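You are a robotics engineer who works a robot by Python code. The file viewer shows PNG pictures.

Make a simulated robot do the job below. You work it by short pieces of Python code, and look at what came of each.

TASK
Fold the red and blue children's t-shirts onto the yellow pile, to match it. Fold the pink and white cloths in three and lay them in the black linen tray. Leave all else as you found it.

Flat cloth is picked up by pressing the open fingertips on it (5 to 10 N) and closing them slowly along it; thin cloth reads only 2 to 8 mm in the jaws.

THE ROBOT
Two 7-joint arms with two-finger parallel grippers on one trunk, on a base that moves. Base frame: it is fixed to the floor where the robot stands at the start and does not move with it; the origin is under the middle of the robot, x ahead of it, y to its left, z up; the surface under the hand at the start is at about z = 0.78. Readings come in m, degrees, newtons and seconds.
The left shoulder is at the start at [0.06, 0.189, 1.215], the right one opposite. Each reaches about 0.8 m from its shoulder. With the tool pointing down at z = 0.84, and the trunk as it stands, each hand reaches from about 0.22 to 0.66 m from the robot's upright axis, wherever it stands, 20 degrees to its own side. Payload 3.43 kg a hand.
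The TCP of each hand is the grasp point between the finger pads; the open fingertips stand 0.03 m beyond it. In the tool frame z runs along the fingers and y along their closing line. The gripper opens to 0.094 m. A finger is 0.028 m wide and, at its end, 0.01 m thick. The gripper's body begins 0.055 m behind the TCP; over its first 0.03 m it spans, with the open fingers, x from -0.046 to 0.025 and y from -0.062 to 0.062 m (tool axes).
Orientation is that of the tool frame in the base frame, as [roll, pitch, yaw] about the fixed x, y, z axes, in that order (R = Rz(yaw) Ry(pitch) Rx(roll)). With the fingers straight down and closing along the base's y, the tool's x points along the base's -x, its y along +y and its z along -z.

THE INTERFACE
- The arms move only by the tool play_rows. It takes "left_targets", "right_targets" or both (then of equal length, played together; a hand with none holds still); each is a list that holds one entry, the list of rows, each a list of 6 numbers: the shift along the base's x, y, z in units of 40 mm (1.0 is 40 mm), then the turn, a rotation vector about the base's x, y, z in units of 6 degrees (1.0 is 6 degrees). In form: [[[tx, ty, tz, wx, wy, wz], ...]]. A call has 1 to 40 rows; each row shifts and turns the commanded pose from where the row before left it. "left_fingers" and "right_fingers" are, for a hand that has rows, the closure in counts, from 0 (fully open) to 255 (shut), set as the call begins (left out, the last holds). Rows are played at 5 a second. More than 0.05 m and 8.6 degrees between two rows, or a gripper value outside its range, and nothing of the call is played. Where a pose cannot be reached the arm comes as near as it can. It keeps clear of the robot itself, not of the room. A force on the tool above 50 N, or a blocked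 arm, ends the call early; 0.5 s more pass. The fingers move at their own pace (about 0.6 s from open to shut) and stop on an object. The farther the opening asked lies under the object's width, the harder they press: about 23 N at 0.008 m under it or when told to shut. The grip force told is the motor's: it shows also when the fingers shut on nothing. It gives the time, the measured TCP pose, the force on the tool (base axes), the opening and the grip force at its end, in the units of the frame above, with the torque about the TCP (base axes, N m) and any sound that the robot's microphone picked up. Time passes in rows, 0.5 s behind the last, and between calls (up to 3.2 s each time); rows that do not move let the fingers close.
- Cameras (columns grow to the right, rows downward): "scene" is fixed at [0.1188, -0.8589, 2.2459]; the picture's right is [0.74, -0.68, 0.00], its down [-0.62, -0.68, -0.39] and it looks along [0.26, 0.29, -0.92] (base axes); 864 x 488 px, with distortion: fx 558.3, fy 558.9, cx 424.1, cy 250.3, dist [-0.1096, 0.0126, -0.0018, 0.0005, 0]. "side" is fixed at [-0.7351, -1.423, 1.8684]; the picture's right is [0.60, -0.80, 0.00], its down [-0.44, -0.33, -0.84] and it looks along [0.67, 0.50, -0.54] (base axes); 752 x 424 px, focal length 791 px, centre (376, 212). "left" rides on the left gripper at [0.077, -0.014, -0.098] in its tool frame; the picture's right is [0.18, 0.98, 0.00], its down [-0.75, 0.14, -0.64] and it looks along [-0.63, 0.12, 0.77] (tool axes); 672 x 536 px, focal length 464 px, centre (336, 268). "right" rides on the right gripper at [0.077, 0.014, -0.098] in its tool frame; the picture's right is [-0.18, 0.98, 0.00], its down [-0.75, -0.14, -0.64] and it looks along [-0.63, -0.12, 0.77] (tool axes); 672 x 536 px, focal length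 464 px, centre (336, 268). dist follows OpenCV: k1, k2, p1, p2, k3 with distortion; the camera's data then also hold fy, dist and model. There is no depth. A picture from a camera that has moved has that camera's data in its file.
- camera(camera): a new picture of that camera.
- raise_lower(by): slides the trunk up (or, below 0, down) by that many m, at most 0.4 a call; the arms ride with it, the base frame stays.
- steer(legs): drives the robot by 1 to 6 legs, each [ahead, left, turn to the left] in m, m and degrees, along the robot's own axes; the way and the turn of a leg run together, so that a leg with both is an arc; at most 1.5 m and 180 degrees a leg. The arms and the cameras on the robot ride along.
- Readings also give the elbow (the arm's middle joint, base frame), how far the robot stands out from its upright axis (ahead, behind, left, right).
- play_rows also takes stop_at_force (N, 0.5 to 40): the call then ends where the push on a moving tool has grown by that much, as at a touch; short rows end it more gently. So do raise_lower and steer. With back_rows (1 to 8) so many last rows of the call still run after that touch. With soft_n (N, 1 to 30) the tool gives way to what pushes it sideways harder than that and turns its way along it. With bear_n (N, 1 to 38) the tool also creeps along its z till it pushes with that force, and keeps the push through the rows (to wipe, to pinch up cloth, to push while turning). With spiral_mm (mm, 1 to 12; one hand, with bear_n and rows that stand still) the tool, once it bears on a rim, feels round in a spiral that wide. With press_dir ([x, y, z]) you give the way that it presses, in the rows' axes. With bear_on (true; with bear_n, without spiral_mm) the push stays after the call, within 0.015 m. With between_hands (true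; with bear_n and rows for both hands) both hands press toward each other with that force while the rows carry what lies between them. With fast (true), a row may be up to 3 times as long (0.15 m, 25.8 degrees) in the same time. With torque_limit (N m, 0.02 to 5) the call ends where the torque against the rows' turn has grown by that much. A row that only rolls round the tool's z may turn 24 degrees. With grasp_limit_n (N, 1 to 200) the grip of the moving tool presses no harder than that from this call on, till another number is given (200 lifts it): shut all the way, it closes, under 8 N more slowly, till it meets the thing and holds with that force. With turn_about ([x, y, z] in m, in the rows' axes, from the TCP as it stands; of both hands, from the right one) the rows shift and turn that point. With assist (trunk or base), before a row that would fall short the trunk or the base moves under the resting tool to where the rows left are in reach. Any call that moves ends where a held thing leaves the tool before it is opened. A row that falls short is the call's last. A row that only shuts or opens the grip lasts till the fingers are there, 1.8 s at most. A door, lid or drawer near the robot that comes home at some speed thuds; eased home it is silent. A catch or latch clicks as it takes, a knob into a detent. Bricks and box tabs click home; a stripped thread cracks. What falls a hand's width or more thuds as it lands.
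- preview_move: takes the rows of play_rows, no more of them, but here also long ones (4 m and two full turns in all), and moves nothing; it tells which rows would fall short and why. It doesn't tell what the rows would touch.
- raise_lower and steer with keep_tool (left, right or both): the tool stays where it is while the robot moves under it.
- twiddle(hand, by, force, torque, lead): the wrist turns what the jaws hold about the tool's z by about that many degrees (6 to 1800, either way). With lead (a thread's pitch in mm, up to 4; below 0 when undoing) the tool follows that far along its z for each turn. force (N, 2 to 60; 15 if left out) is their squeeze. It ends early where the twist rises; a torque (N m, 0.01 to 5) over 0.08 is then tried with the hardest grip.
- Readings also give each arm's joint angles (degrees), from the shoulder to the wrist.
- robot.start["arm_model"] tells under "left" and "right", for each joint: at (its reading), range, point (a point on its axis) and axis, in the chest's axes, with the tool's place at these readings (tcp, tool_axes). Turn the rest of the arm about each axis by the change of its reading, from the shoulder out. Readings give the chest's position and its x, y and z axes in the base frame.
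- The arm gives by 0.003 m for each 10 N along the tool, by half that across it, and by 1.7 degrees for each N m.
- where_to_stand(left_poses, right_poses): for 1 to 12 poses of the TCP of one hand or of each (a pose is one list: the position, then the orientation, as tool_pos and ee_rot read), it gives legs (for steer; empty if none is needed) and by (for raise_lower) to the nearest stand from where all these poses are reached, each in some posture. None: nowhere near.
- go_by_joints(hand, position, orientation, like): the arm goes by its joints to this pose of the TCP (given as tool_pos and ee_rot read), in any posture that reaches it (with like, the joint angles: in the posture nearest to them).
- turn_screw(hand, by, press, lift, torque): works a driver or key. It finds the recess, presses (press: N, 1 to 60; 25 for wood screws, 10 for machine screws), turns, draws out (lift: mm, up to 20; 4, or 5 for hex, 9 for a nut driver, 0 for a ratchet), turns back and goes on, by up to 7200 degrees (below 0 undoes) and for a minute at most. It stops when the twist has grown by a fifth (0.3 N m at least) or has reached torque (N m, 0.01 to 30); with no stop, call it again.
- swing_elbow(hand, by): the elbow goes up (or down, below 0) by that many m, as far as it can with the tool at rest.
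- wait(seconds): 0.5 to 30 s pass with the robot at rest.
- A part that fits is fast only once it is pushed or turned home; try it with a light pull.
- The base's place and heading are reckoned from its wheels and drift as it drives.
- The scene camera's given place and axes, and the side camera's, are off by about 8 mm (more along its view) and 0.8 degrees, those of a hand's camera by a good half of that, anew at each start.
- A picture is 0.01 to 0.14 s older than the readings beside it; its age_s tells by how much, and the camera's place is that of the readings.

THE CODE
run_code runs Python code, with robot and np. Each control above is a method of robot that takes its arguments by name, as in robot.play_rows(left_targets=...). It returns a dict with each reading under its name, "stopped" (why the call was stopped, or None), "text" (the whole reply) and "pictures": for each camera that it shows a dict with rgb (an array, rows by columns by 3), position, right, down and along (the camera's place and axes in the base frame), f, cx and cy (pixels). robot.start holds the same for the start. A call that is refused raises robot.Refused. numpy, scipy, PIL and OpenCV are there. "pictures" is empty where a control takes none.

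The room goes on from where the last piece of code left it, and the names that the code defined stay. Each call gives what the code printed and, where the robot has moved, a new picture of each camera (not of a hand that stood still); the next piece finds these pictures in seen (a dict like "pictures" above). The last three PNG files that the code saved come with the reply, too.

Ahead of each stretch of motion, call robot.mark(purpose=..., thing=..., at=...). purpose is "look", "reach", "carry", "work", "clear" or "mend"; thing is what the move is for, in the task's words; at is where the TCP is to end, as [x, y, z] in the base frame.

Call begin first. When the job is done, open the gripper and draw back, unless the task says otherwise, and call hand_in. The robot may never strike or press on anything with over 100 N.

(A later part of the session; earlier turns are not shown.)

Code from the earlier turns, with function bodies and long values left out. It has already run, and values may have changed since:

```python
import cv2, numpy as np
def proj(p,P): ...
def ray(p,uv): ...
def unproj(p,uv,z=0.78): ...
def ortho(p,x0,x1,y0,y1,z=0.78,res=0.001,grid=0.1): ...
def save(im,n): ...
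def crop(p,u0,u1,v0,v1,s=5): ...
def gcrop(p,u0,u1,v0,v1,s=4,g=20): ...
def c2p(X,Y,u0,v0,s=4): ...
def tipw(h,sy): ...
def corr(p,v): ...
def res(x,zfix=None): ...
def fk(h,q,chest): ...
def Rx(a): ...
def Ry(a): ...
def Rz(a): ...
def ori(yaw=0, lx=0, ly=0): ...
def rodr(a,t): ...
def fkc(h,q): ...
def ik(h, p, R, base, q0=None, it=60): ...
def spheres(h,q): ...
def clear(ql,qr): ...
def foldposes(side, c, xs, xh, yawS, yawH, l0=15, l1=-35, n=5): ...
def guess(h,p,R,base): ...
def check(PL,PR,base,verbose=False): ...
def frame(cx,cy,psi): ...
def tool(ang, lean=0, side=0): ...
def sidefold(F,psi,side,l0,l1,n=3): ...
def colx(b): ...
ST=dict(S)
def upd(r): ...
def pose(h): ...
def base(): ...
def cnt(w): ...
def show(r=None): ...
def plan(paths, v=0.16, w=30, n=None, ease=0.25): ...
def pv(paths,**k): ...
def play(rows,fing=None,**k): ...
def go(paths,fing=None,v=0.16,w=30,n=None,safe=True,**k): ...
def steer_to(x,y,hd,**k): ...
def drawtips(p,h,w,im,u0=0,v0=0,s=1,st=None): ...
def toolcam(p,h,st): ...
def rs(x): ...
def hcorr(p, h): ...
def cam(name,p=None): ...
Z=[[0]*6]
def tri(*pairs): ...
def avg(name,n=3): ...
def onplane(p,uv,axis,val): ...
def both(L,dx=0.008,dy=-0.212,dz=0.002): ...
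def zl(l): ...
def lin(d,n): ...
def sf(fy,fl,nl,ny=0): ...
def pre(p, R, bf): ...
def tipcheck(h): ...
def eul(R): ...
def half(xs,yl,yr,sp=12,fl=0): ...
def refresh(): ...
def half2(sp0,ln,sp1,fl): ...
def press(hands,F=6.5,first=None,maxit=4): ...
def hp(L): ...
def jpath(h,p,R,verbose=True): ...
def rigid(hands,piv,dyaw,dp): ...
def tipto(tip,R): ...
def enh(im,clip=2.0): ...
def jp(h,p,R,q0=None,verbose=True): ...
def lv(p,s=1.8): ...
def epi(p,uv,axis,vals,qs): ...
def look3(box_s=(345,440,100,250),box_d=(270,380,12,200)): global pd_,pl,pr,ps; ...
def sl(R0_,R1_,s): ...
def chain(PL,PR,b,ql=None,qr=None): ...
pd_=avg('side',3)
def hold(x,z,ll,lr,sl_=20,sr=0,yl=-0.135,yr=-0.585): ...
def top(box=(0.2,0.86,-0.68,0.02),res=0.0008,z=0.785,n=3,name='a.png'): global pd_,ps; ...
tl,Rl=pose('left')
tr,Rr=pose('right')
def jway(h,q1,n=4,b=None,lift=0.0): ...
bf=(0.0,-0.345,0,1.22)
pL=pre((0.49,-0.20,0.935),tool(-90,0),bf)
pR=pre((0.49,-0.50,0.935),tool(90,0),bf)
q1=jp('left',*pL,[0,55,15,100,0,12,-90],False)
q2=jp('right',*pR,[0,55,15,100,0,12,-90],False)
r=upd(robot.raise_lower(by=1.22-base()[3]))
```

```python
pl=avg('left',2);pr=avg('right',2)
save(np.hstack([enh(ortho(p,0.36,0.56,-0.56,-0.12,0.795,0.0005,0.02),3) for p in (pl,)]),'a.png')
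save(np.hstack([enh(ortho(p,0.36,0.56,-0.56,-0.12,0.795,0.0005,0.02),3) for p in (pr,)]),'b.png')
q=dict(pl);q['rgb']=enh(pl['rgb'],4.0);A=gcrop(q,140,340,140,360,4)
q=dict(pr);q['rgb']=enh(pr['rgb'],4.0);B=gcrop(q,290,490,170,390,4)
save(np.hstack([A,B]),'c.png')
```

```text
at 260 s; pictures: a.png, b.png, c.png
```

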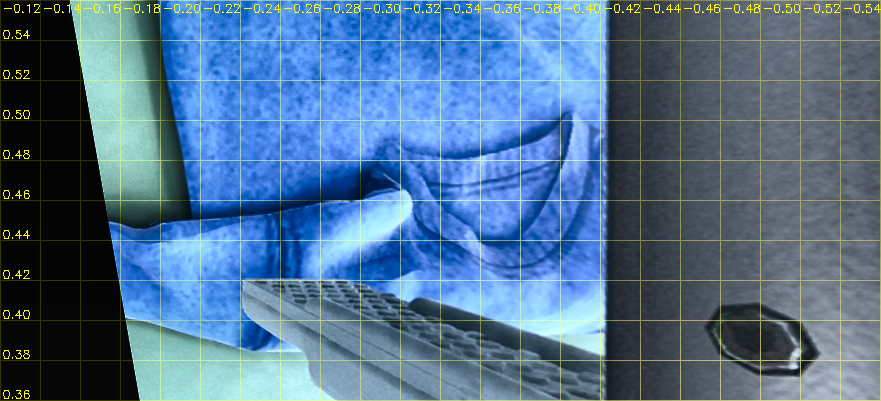

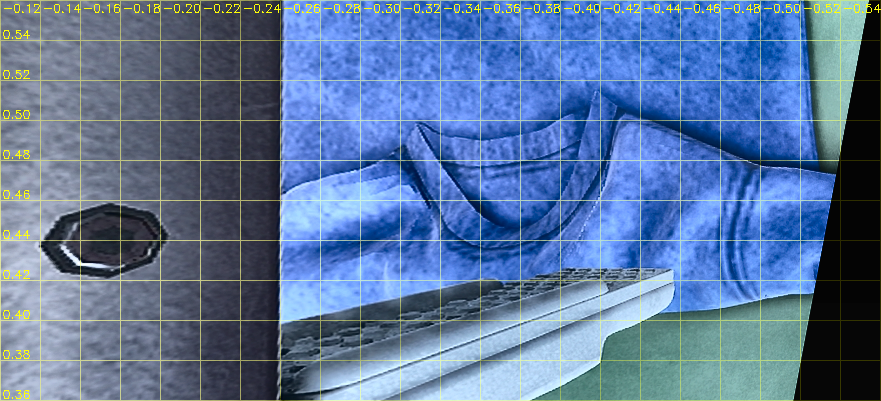

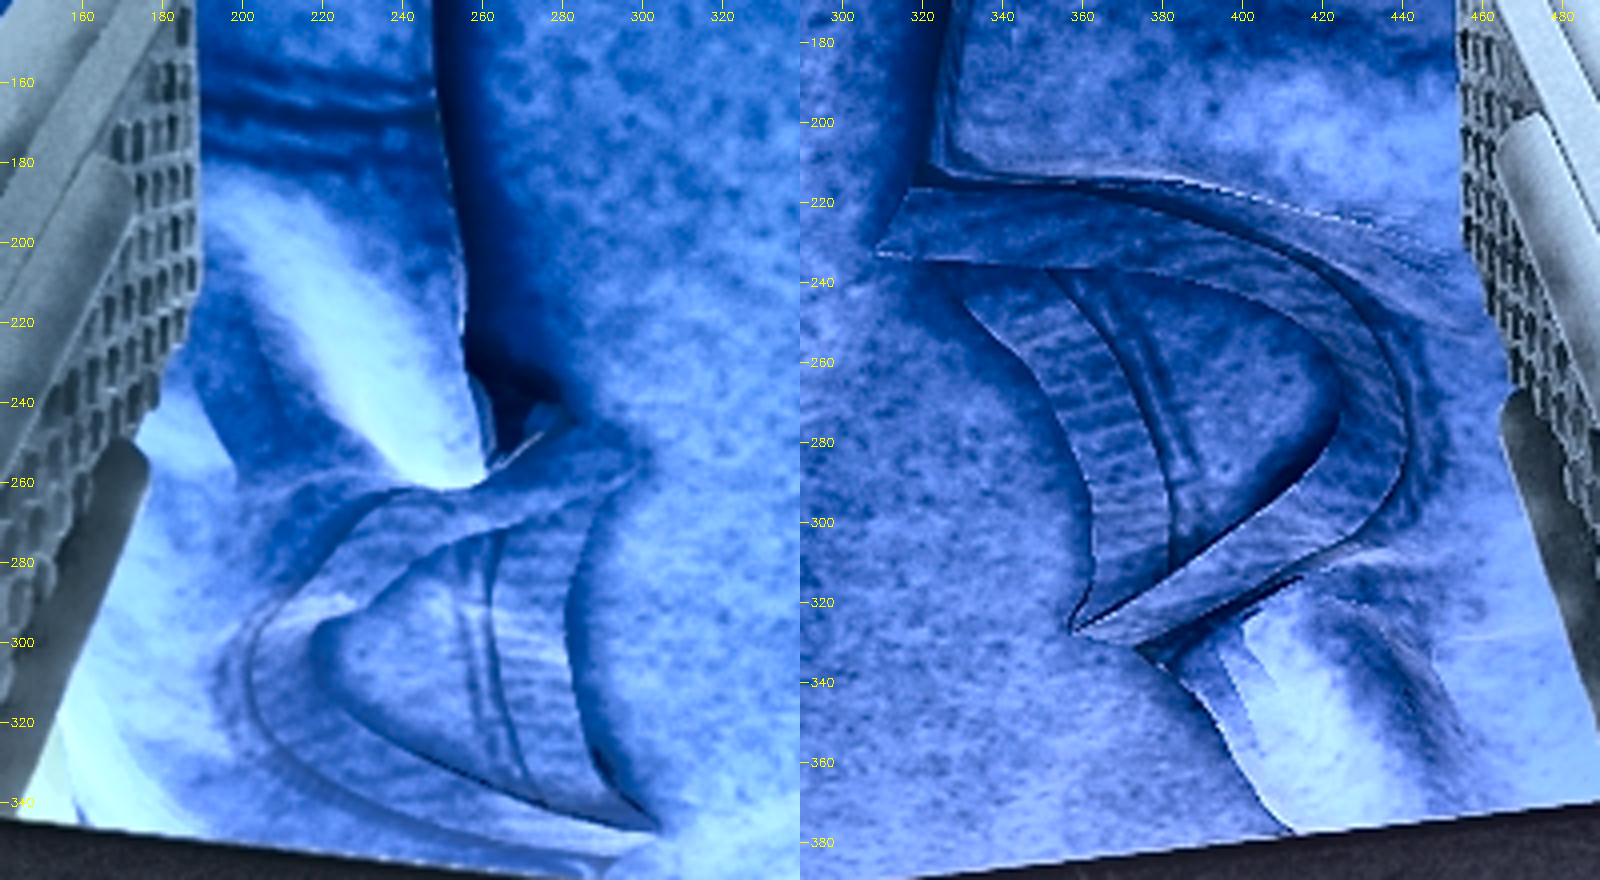

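```python
for n,a,b in [('collar L tip',(299,256),(357,327)),('collar R tip',(304,347),(329,243)),('front neck',(217,303),(424,272)),('hump',(250,261),(408,318))]:
    print(n,tri((pl,a),(pr,b)))
for z in(0.79,0.80,0.81,0.82):
    print(z,'L edge',np.round(unproj(pl,[(249,168),(255,215),(256,232)],z)[:,:2],3).tolist(),'R edge',np.round(unproj(pr,[(322,208),(329,170),(338,125),(346,92)],z)[:,:2],3).tolist())
for z in(0.79,0.80,0.81,0.82):
    print(z,'L edge in right cam',np.round(proj(pr,unproj(pl,[(255,215),(256,232)],z))).tolist(),'side',np.round(proj(pd_,unproj(pl,[(249,168),(255,215)],z))).tolist(),np.round(proj(pd_,unproj(pr,[(322,208),(346,92)],z))).tolist())
q=dict(pd_);q['rgb']=enh(pd_['rgb'],3.0);save(gcrop(q,275,415,195,280,8,10),'a.png')
```

```text
collar L tip (array([ 0.4946, -0.3218,  0.788 ]), array([0.005, 0.005]))
collar R tip (array([ 0.5043, -0.4066,  0.7934]), array([0., 0.]))
front neck (array([ 0.442 , -0.3698,  0.7927]), array([0.005, 0.005]))
hump (array([ 0.4596, -0.3278,  0.7919]), array([0.0016, 0.0016]))
0.79 L edge [[0.453, -0.26], [0.459, -0.292], [0.46, -0.305]] R edge [[0.504, -0.431], [0.495, -0.455], [0.485, -0.48], [0.478, -0.496]]
0.8 L edge [[0.454, -0.255], [0.46, -0.285], [0.461, -0.297]] R edge [[0.502, -0.437], [0.494, -0.46], [0.484, -0.484], [0.477, -0.499]]
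0.81 L edge [[0.456, -0.249], [0.46, -0.278], [0.462, -0.29]] R edge [[0.501, -0.443], [0.493, -0.465], [0.484, -0.488], [0.477, -0.503]]
0.82 L edge [[0.457, -0.244], [0.461, -0.271], [0.463, -0.283]] R edge [[0.5, -0.449], [0.492, -0.47], [0.483, -0.492], [0.477, -0.506]]
0.79 L edge in right cam [[415.0, 348.0], [412.0, 337.0]] side [[296.0, 217.0], [307.0, 220.0]] [[363.0, 231.0], [378.0, 245.0]]
0.8 L edge in right cam [[416.0, 364.0], [413.0, 354.0]] side [[295.0, 212.0], [305.0, 216.0]] [[364.0, 228.0], [379.0, 242.0]]
0.81 L edge in right cam [[418.0, 380.0], [415.0, 370.0]] side [[293.0, 208.0], [303.0, 211.0]] [[366.0, 226.0], [380.0, 239.0]]
0.82 L edge in right cam [[419.0, 396.0], [416.0, 388.0]] side [[291.0, 204.0], [301.0, 207.0]] [[367.0, 224.0], [381.0, 236.0]]
at 260 s; pictures: a.png
```

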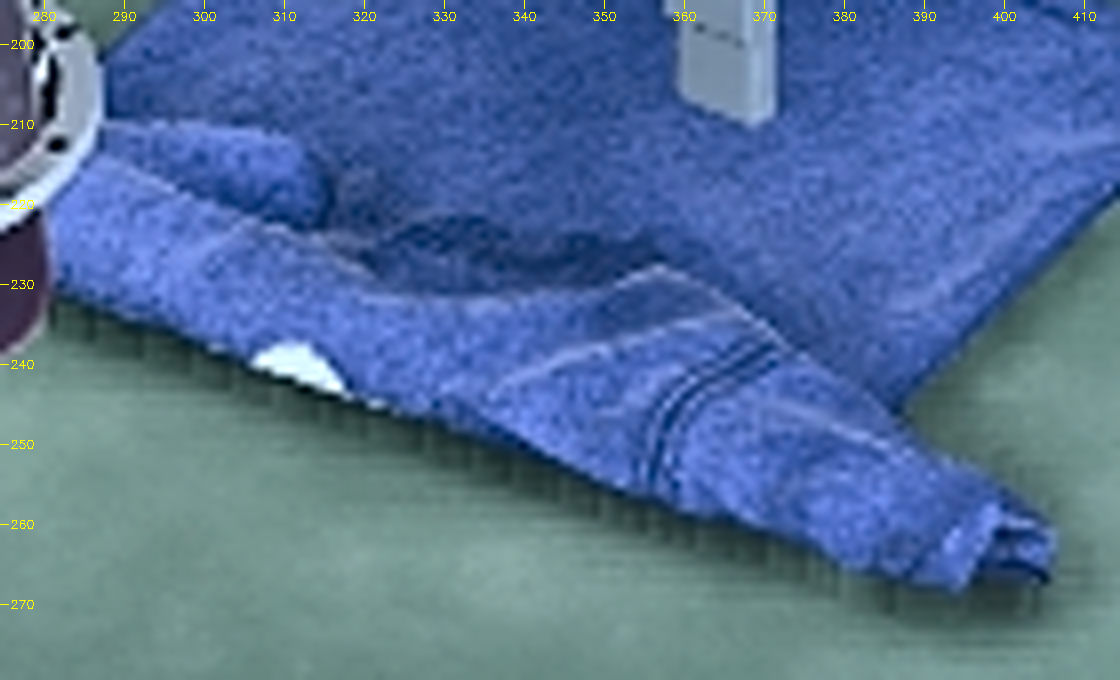

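```python
GL=tool(-92,4);GR=tool(76,4)
AL=[((0.462,-0.268,0.86),GL),((0.46,-0.27,0.824),GL)];AR=[((0.485,-0.458,0.86),GR),((0.483,-0.456,0.824),GR)]
def arcp(s,x0,x1,y0,y1,h):
    a=np.pi*s;return np.array([(x0+x1)/2+(x0-x1)/2*np.cos(a),y0+(y1-y0)*(1-np.cos(a))/2,0.819+0.009*s+h*np.sin(a)])
BL=[(arcp(s,0.441,0.305,-0.27,-0.28,0.05),Ry(-12*s)@tool(-92,4+10*s)) for s in(0.25,0.5,0.75,1)]
BR=[(arcp(s,0.466,0.322,-0.452,-0.475,0.052),Ry(-12*s)@tool(76+24*s,4+10*s)) for s in(0.25,0.5,0.75,1)]
_=chain(AL+BL,AR+BR,base())
```

```text
[ 0.462 -0.268  0.86 ] [-14.  67.  -0.  96.  13.  17. -91.] 0.0 | [ 0.485 -0.458  0.86 ] [ -8.  64.   8.  87.  11.  19. -78.] 0.0003 [0.096 0.249]
[ 0.46  -0.27   0.824] [-14.  73.   0.  91.  15.  15. -93.] 0.0 | [ 0.483 -0.456  0.824] [ -8.  70.   9.  83.  13.  17. -79.] 0.0 [0.093 0.246]
[ 0.421 -0.271  0.857] [ -15.   55.   20.   96.   48.    7. -125.] 0.0001 | [ 0.445 -0.455  0.858] [  -8.   54.   23.   91.   38.   10. -111.] 0.0002 [0.101 0.217]
[ 0.373 -0.275  0.874] [ -16.   26.   62.   82.   73.    7. -148.] 0.0001 | [ 0.394 -0.463  0.876] [  -7.   27.   61.   80.   62.    9. -143.] 0.0001 [0.116 0.16 ]
[ 0.325 -0.279  0.861] [ -19.    6.   93.   69.   94.    8. -168.] 0.0002 | [ 0.343 -0.472  0.863] [  -5.    7.   93.   68.   72.   11. -161.] 0.0003 [0.124 0.099]
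[ 0.305 -0.28   0.828] [ -19.   15.   93.   64.   96.   10. -170.] 0.0229 | [ 0.322 -0.475  0.828] [  -3.   15.   93.   63.   73.   13. -170.] 0.0187 [0.121 0.099]
at 260 s; pictures: none, as the robot has not moved
```

```python
def inpl(h,p,yaw,lean,b=None):
    b=b or base();s=1 if h=='left' else -1
    sh=np.array([b[0],b[1],0])+Rz(b[2])@[0.058,s*0.189,0];az=np.degrees(np.arctan2(p[1]-sh[1],p[0]-sh[0]))
    return (np.array(p,float),Rz(az)@Ry(-lean)@Rz(-az)@tool(yaw,0))
AL=[inpl('left',(0.462,-0.268,0.86),-92,0),inpl('left',(0.46,-0.27,0.824),-92,0)];AR=[inpl('right',(0.485,-0.458,0.86),76,0),inpl('right',(0.483,-0.456,0.824),76,0)]
BL=[inpl('left',arcp(s,0.441,0.305,-0.27,-0.28,0.05),-92,12*s) for s in(0.25,0.5,0.75,1)]
BR=[inpl('right',arcp(s,0.466,0.322,-0.452,-0.475,0.052),76+24*s,12*s) for s in(0.25,0.5,0.75,1)]
_=chain(AL+BL,AR+BR,base())
robot.mark(purpose='reach',thing='blue t-shirt',at=[0.46,-0.27,0.82])
r=go({'left':AL,'right':AR},{'left':cnt(0.044),'right':cnt(0.042)},v=0.12);show(r)
def hv(box=(150,520,60,380),s=2,clip=3):
    global pl,pr
    pl=cam('left');pr=cam('right');o=[]
    for p in(pl,pr):
        q=dict(p);q['rgb']=enh(p['rgb'],clip);o.append(gcrop(q,*box,s))
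    save(np.hstack(o),'a.png')
hv()
```

```text
[ 0.462 -0.268  0.86 ] [-15.  68.  -1.  95.  -0.  18. -77.] 0.0 | [ 0.485 -0.458  0.86 ] [-10.  65.   8.  86.   0.  22. -66.] 0.0002 [0.085 0.248]
[ 0.46  -0.27   0.824] [-16.  73.  -0.  91.  -0.  16. -76.] 0.0 | [ 0.483 -0.456  0.824] [-10.  71.   8.  82.   0.  20. -66.] 0.0 [0.081 0.245]
[ 0.421 -0.271  0.857] [-18.  63.   4. 105.   0.   5. -75.] 0.0001 | [ 0.445 -0.455  0.858] [-11.  59.  13.  96.   0.   9. -71.] 0.0001 [0.085 0.219]
[ 0.373 -0.275  0.874] [-21.  56.   8. 117.   0.  -7. -72.] 0.0001 | [ 0.394 -0.463  0.876] [-12.  50.  18. 110.  -1.  -4. -75.] 0.0001 [0.091 0.165]
[ 0.325 -0.279  0.861] [-24.  56.  13. 124.   0. -22. -68.] 0.0001 | [ 0.343 -0.472  0.863] [-12.  49.  25. 117.  -0. -20. -82.] 0.0001 [0.08  0.115]
[ 0.305 -0.28   0.828] [-26.  62.  17. 122.   0. -33. -66.] 0.0 | [ 0.322 -0.475  0.828] [-12.  54.  30. 115.  -0. -32. -88.] 0.0 [0.066 0.086]
left [0.4602, -0.27, 0.8236] [180.0, -0.2, 88.2] F [0.1, -0.5, 0.2] w 0.0438 0.0 q [-15.6, 71.7, 1.7, 91.6, -1.0, 14.9, -75.0]
right [0.4837, -0.4568, 0.8238] [179.8, -0.2, -103.8] F [-0.2, 0.2, 0.2] w 0.0423 0.0 q [-10.7, 69.4, 9.1, 82.2, -0.3, 19.4, -65.5]
base (-0.0046, -0.3449, -0.0, 1.2204) t 262.0
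at 262 s; pictures: scene, right, left, side, a.png
```

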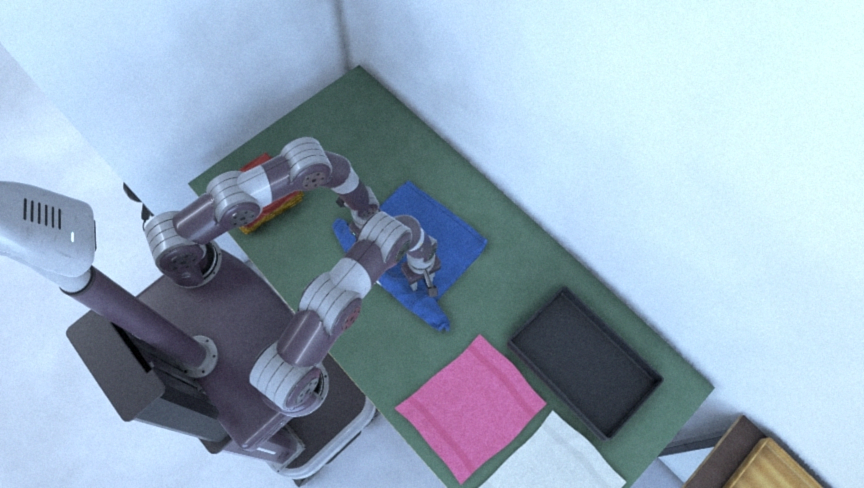

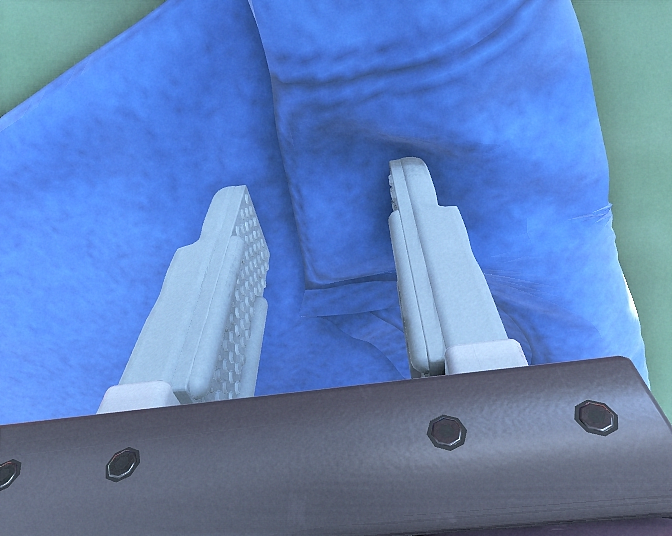

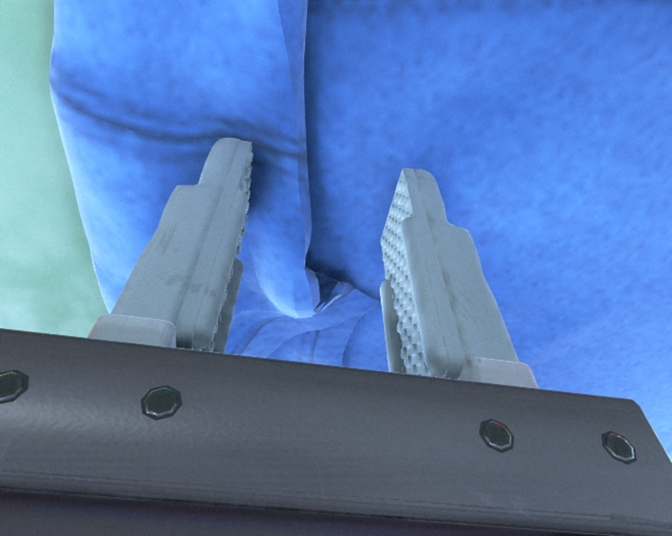

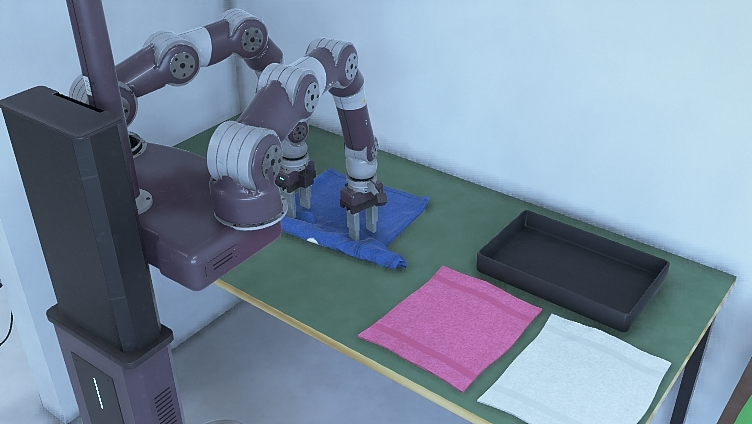

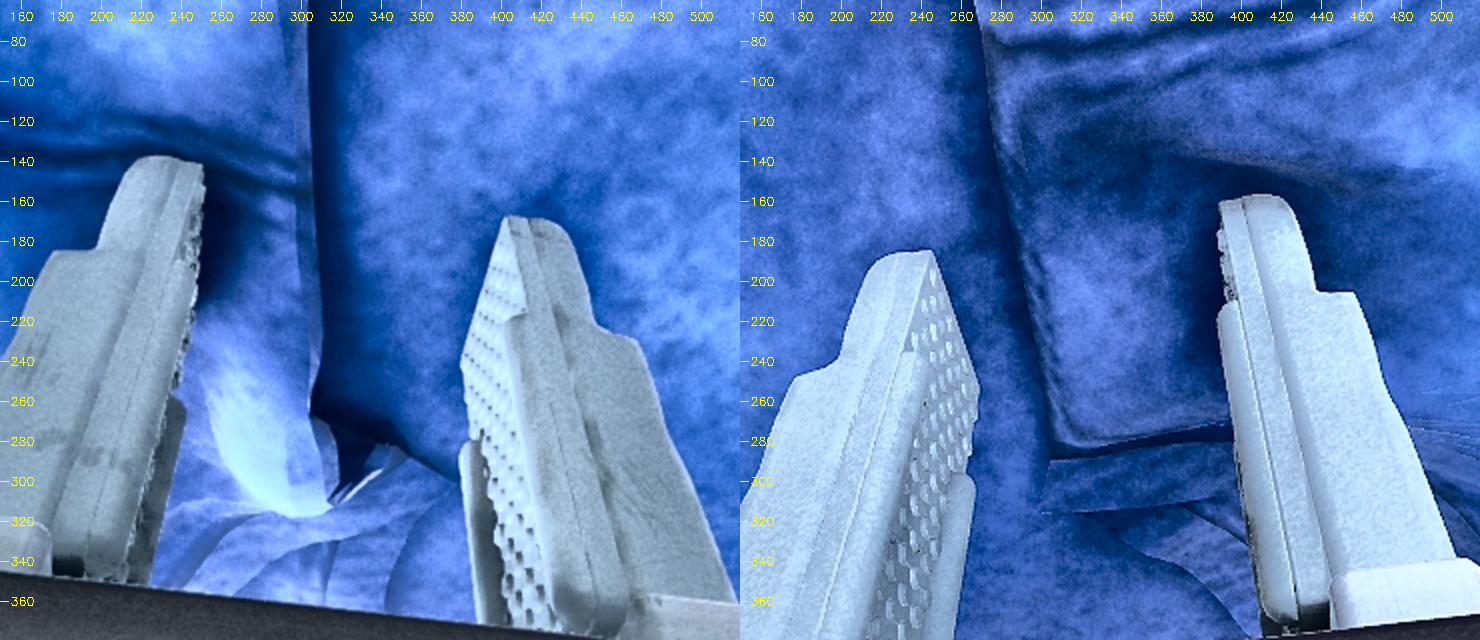

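```python
r=play({'left':lin([0,0,-0.0065],2),'right':lin([0,0,-0.005],2)});show(r)
press(['right'],F=4.5,maxit=2)
def closein(d,n=5):
    rows={h:lin(v,2)+Z*(n-2) for h,v in d.items()}
    return play(rows,{h:255 for h in d},grasp_limit_n=25)
def ydir(h): return pose(h)[1][:,1]
dl=ydir('left')*np.sign(-ydir('left')[0]);dr=ydir('right')*np.sign(-ydir('right')[0])
r=closein({'left':dl*0.016,'right':dr*0.017},6);show(r)
hv()
```

```text
left [0.4606, -0.2703, 0.817] [180.0, -0.2, 88.2] F [0.3, -0.5, 0.3] w 0.0438 0.0 q [-15.6, 72.8, 1.8, 90.6, -1.0, 14.6, -75.0]
right [0.4837, -0.4567, 0.8191] [179.8, -0.2, -103.8] F [0.0, 0.4, 0.3] w 0.0423 0.0 q [-10.6, 70.2, 9.1, 81.5, -0.3, 19.3, -65.6]
base (-0.0046, -0.3449, -0.0, 1.2204) t 262.9
[('right', 0.8164, 2.3)]
[('right', 0.8157, 4.9)]
left [0.4443, -0.2689, 0.8179] [179.7, 0.1, 88.2] F [0.0, -0.3, 0.1] w 0.0022 23.2 q [-16.0, 70.9, 3.4, 94.3, 0.0, 11.0, -75.6]
right [0.4668, -0.4523, 0.8159] [179.9, 0.0, -104.2] F [-0.4, 0.3, 3.8] w 0.0036 4.6 q [-11.6, 68.6, 11.0, 84.5, 0.1, 15.8, -64.6]
base (-0.0046, -0.3449, -0.0, 1.2204) t 265.4
at 265 s; pictures: scene, right, left, side, a.png
```

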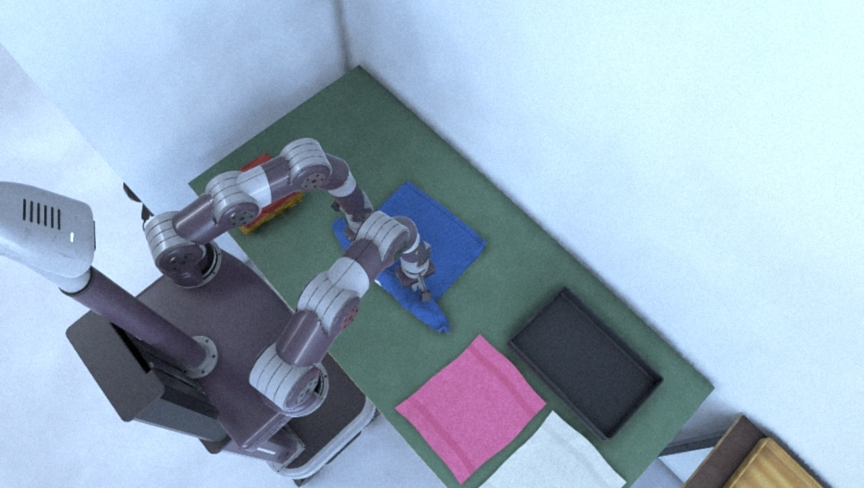

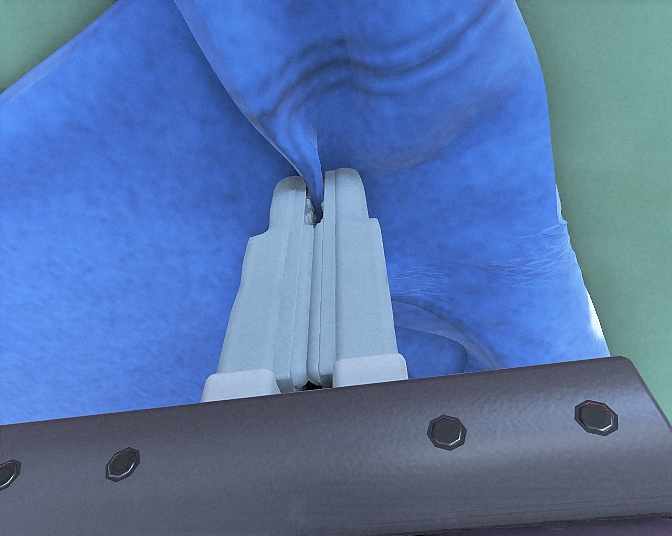

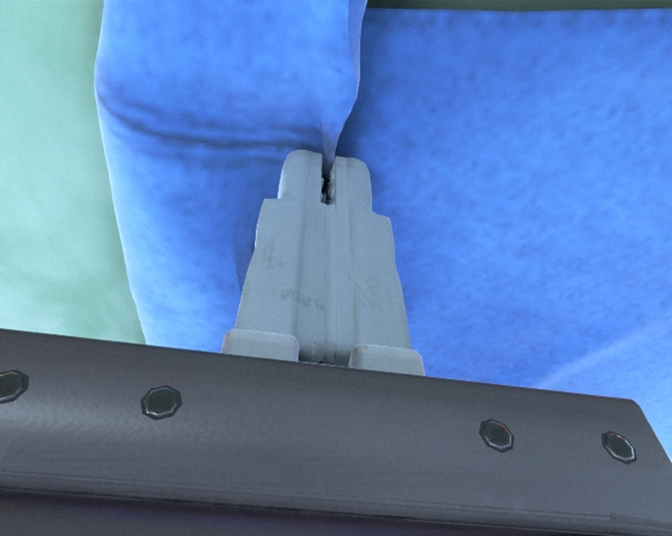

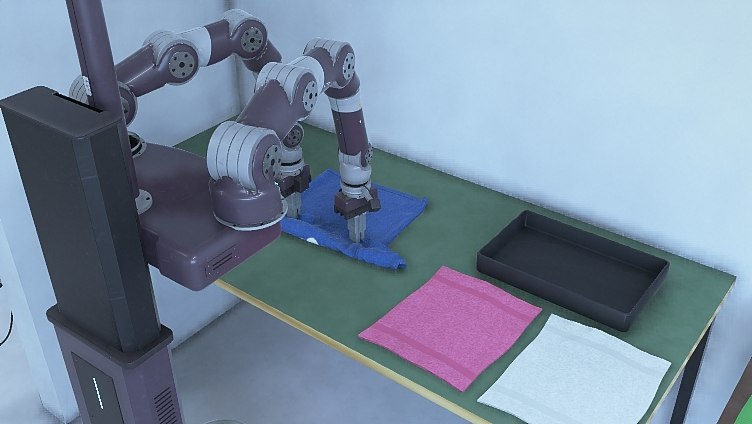

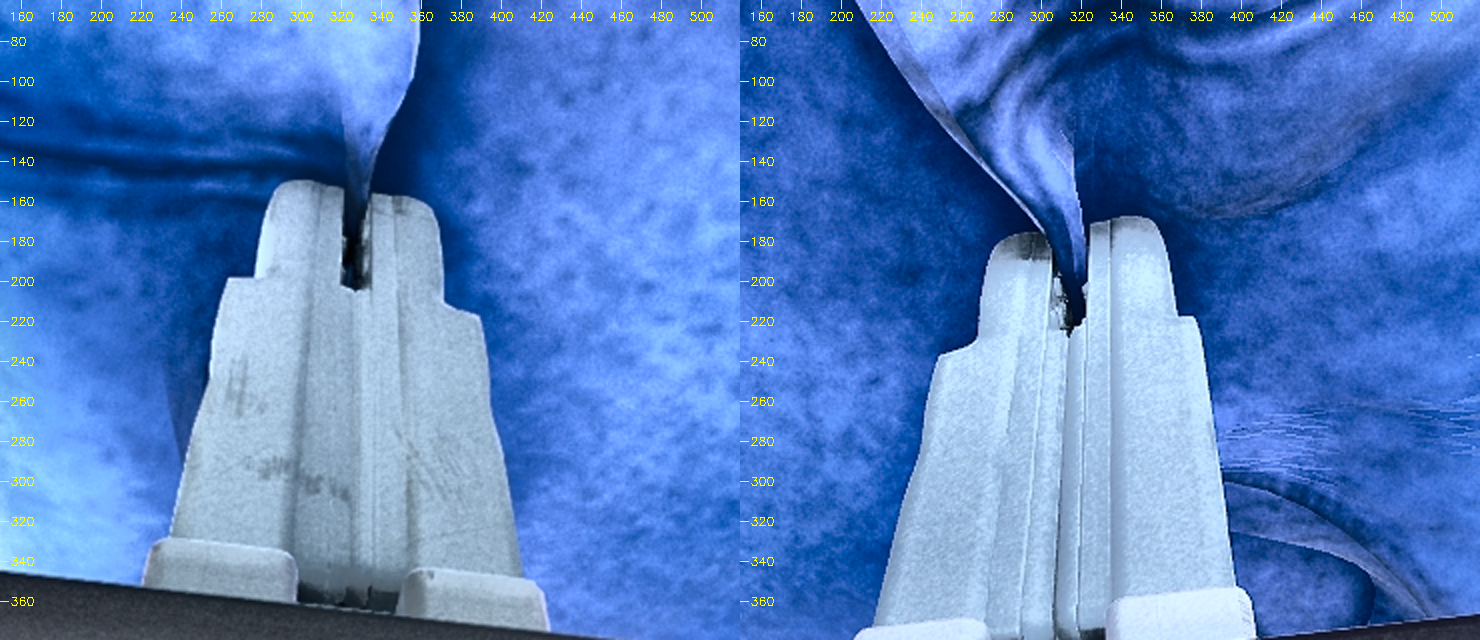

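```python
BL=[inpl('left',arcp(s,0.444,0.305,-0.269,-0.274,0.05),-92,12*s) for s in(0.25,0.5,0.75,1)]
BR=[inpl('right',arcp(s,0.467,0.322,-0.452,-0.474,0.052),76+12*s,12*s) for s in(0.25,0.5,0.75,1)]
robot.mark(purpose='work',thing='blue t-shirt',at=[0.305,-0.274,0.828])
r=go({'left':BL,'right':BR},{'left':255,'right':255},v=0.09,grasp_limit_n=200);show(r)
top()
```

```text
left [0.3049, -0.2741, 0.8281] [169.5, 4.6, 87.4] F [0.2, -0.3, 0.1] w 0.0022 23.2 q [-25.1, 59.7, 21.5, 120.4, -0.2, -33.2, -66.7]
right [0.3211, -0.4739, 0.827] [-168.2, 3.0, -91.5] F [0.1, 0.0, -0.1] w 0.0032 3.7 q [-13.3, 55.5, 29.5, 116.0, 0.3, -33.2, -75.4]
base (-0.0046, -0.3449, -0.0, 1.2235) t 268.5
at 269 s; pictures: scene, right, left, side, a.png
```

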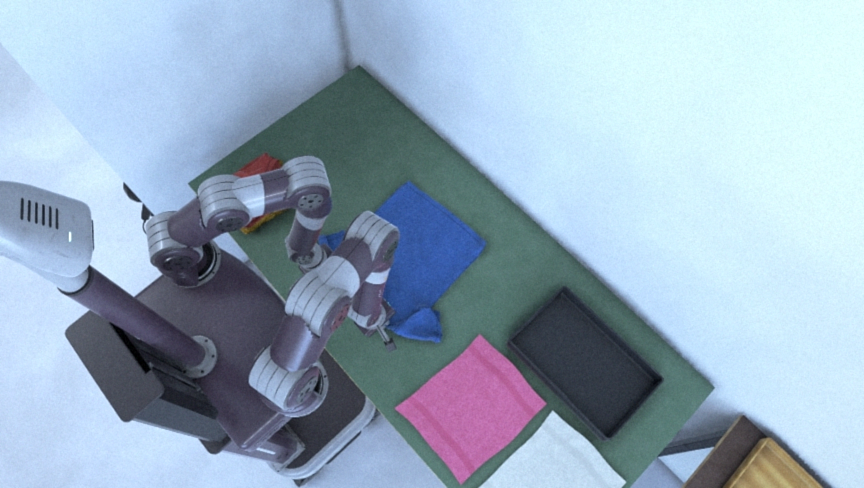

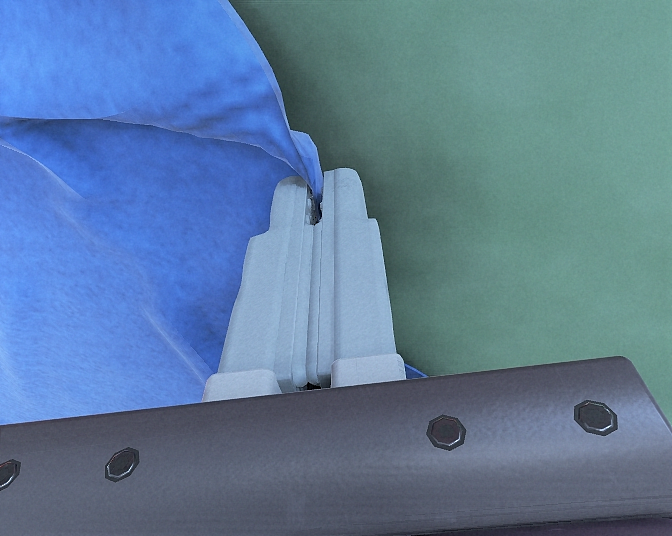

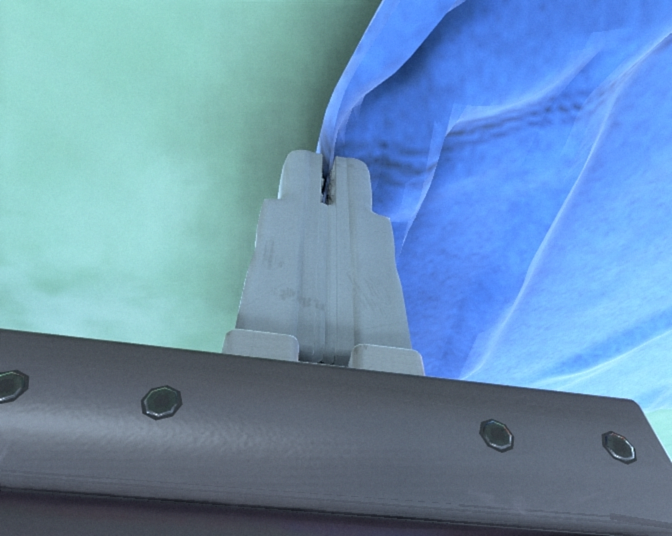

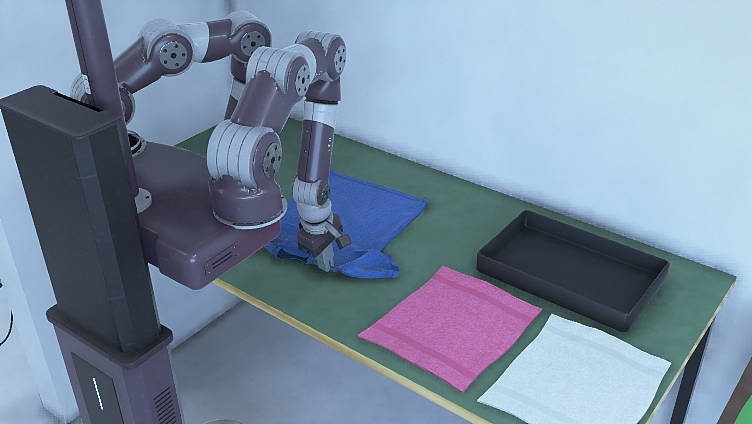

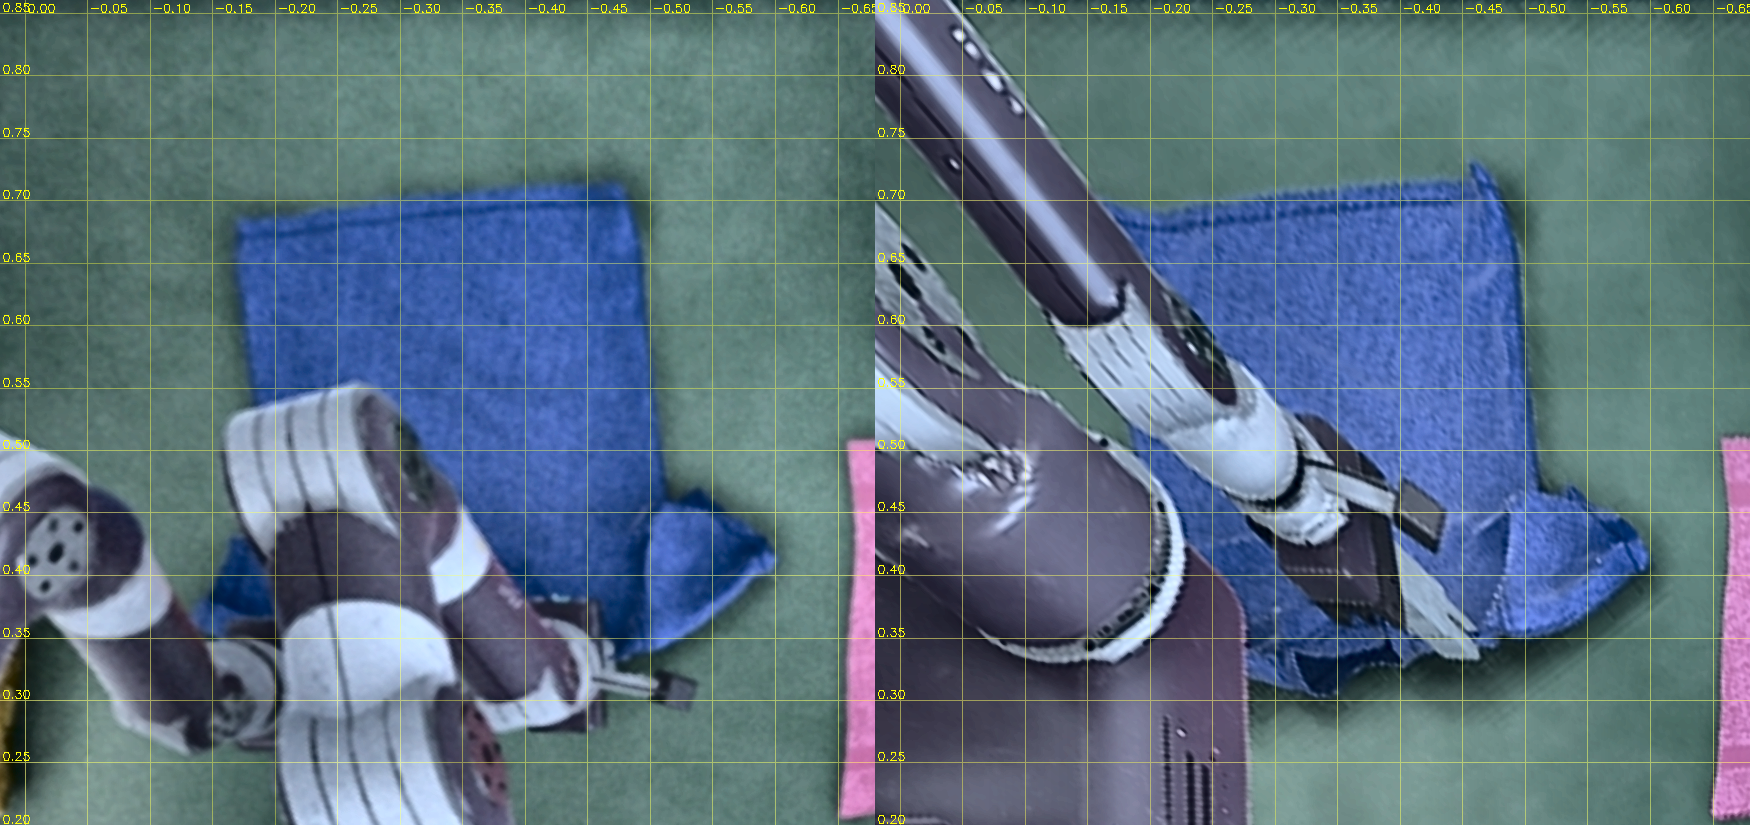

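```python
r=go({'left':[inpl('left',(0.287,-0.270,0.822),-92,10)],'right':[inpl('right',(0.306,-0.480,0.823),88,10)]},v=0.04);show(r)
top(name='b.png');hv((0,672,0,400),1)
```

```text
left [0.2874, -0.2706, 0.8215] [170.8, 4.0, 87.4] F [0.5, -0.6, 0.3] w 0.0024 23.4 q [-26.3, 60.7, 23.0, 120.9, 0.1, -34.6, -65.9]
right [0.3065, -0.48, 0.8233] [-170.2, 2.5, -91.7] F [0.3, 0.3, -0.1] w 0.0032 3.6 q [-12.6, 55.9, 30.4, 116.6, 0.1, -33.1, -75.8]
base (-0.0046, -0.3449, -0.0, 1.2235) t 269.9
at 270 s; pictures: scene, right, left, side, b.png, a.png
```

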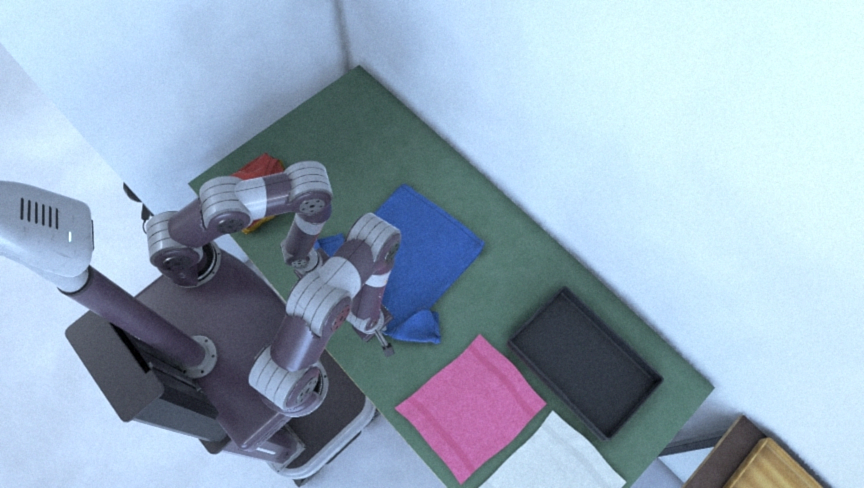

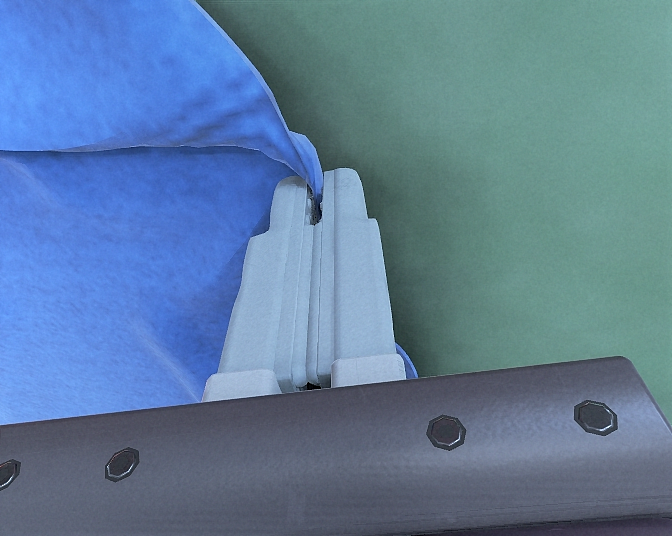

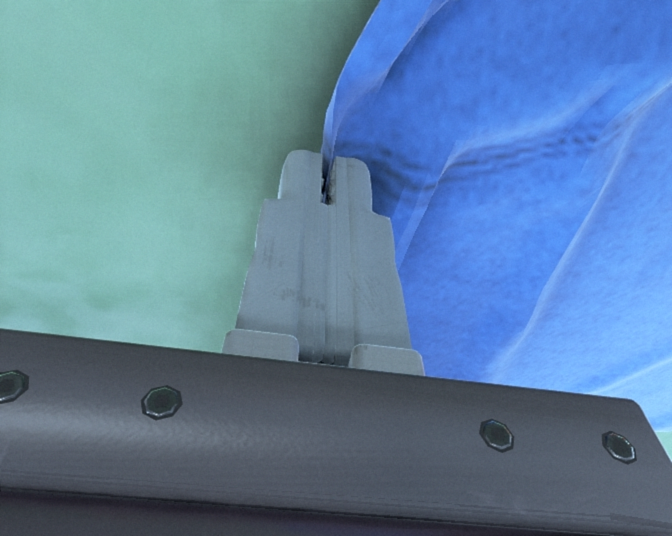

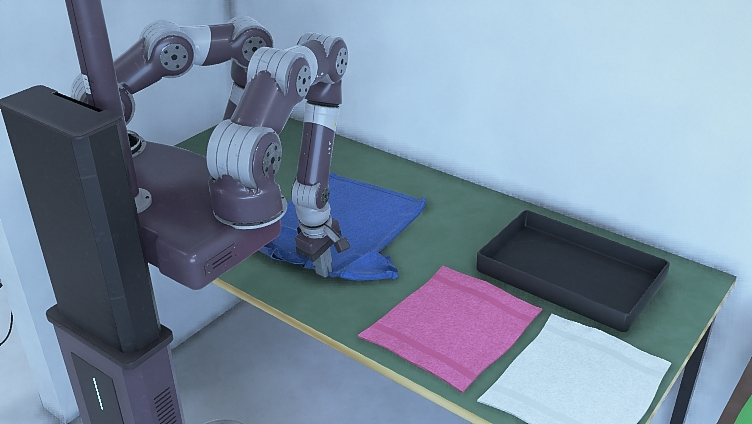

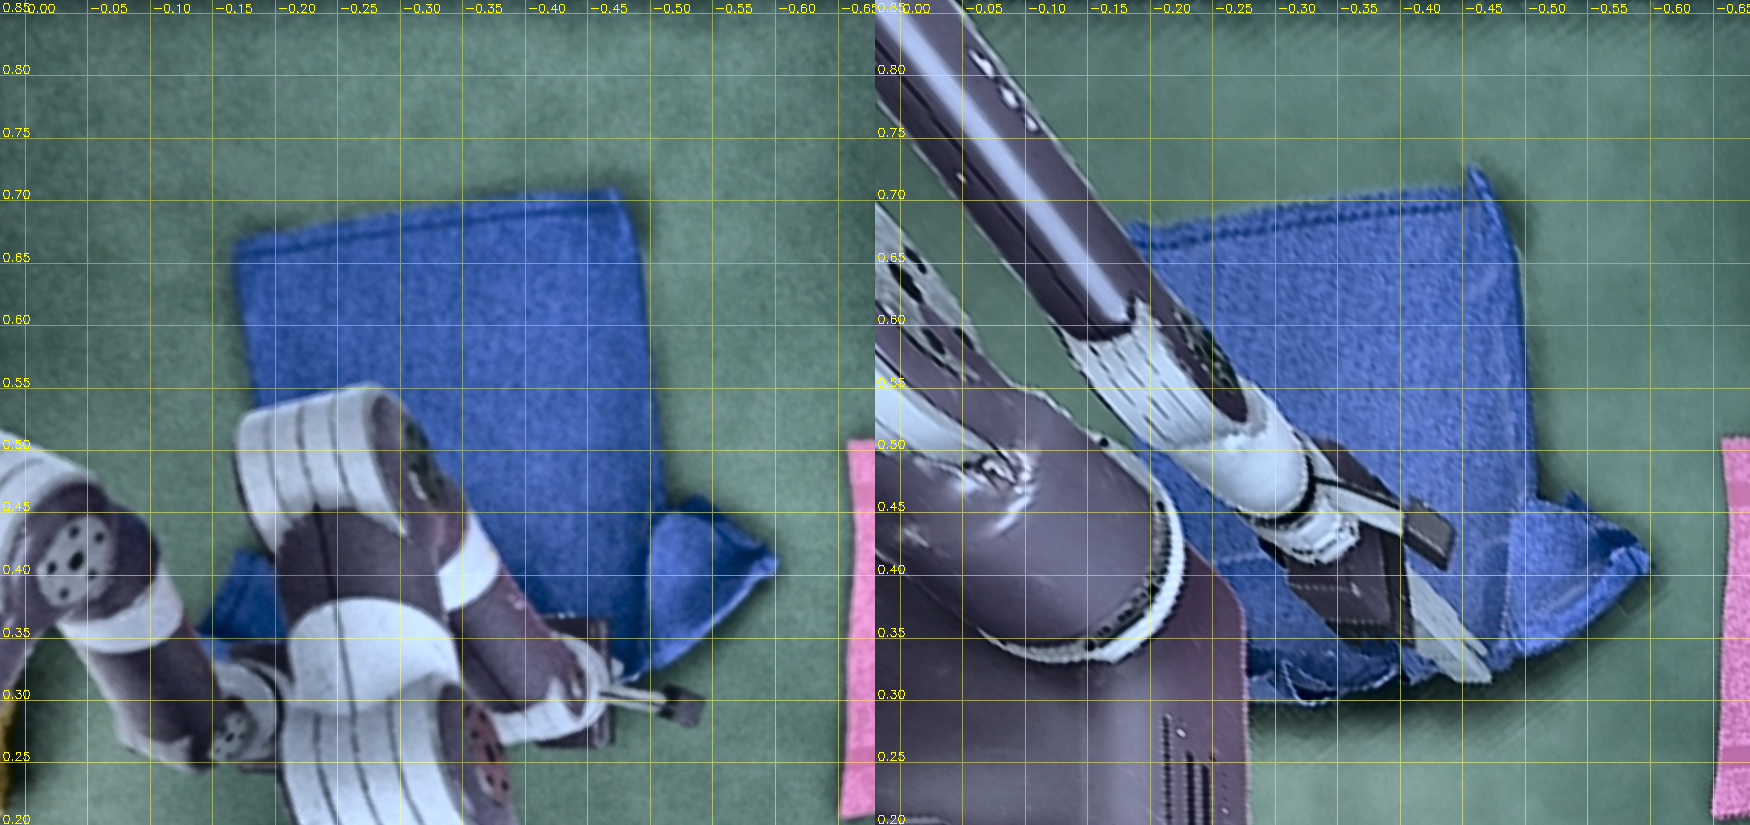

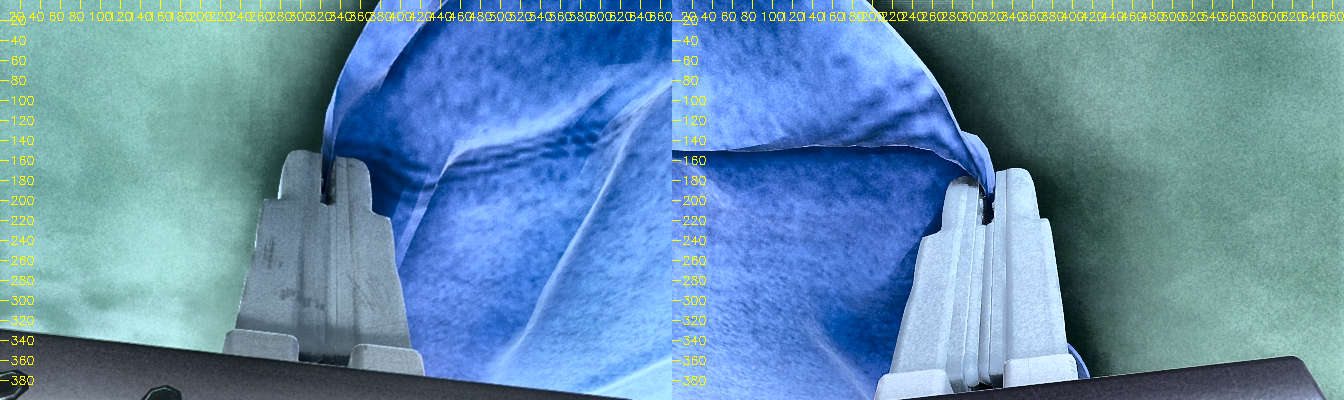

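```python
robot.mark(purpose='clear',thing='blue t-shirt',at=[0.30,-0.25,0.92])
L=[inpl('left',(0.275,-0.271,0.824),-92,8),inpl('left',(0.252,-0.273,0.829),-92,4),inpl('left',(0.255,-0.26,0.87),-92,2),inpl('left',(0.33,-0.20,0.94),-92,0)]
R_=[inpl('right',(0.294,-0.481,0.826),88,8),inpl('right',(0.270,-0.484,0.831),88,4),inpl('right',(0.272,-0.495,0.87),88,2),inpl('right',(0.36,-0.56,0.94),88,0)]
_=chain(L,R_,base());pv({'left':L,'right':R_})
```

```text
[ 0.275 -0.271  0.824] [-28.  60.  23. 121.   0. -32. -64.] 0.0 | [ 0.294 -0.481  0.826] [-12.  56.  30. 117.  -0. -31. -76.] 0.0002 [0.062 0.069]
[ 0.252 -0.273  0.829] [-31.  59.  22. 123.   0. -29. -61.] 0.0 | [ 0.27  -0.484  0.831] [-13.  55.  31. 120.  -0. -29. -75.] 0.0 [0.047 0.059]
[ 0.255 -0.26   0.87 ] [-27.  51.  20. 130.  -0. -23. -65.] 0.0001 | [ 0.272 -0.495  0.87 ] [-10.  47.  28. 126.  -0. -23. -78.] 0.0 [0.083 0.067]
[ 0.33 -0.2   0.94] [ -9.  41.  10. 130.  -1.  -1. -82.] 0.0001 | [ 0.36 -0.56  0.94] [  5.  40.  14. 121.  -0.   5. -93.] 0.0002 [0.238 0.119]
preview 9 every row is in reach
at 270 s; pictures: scene, side
```

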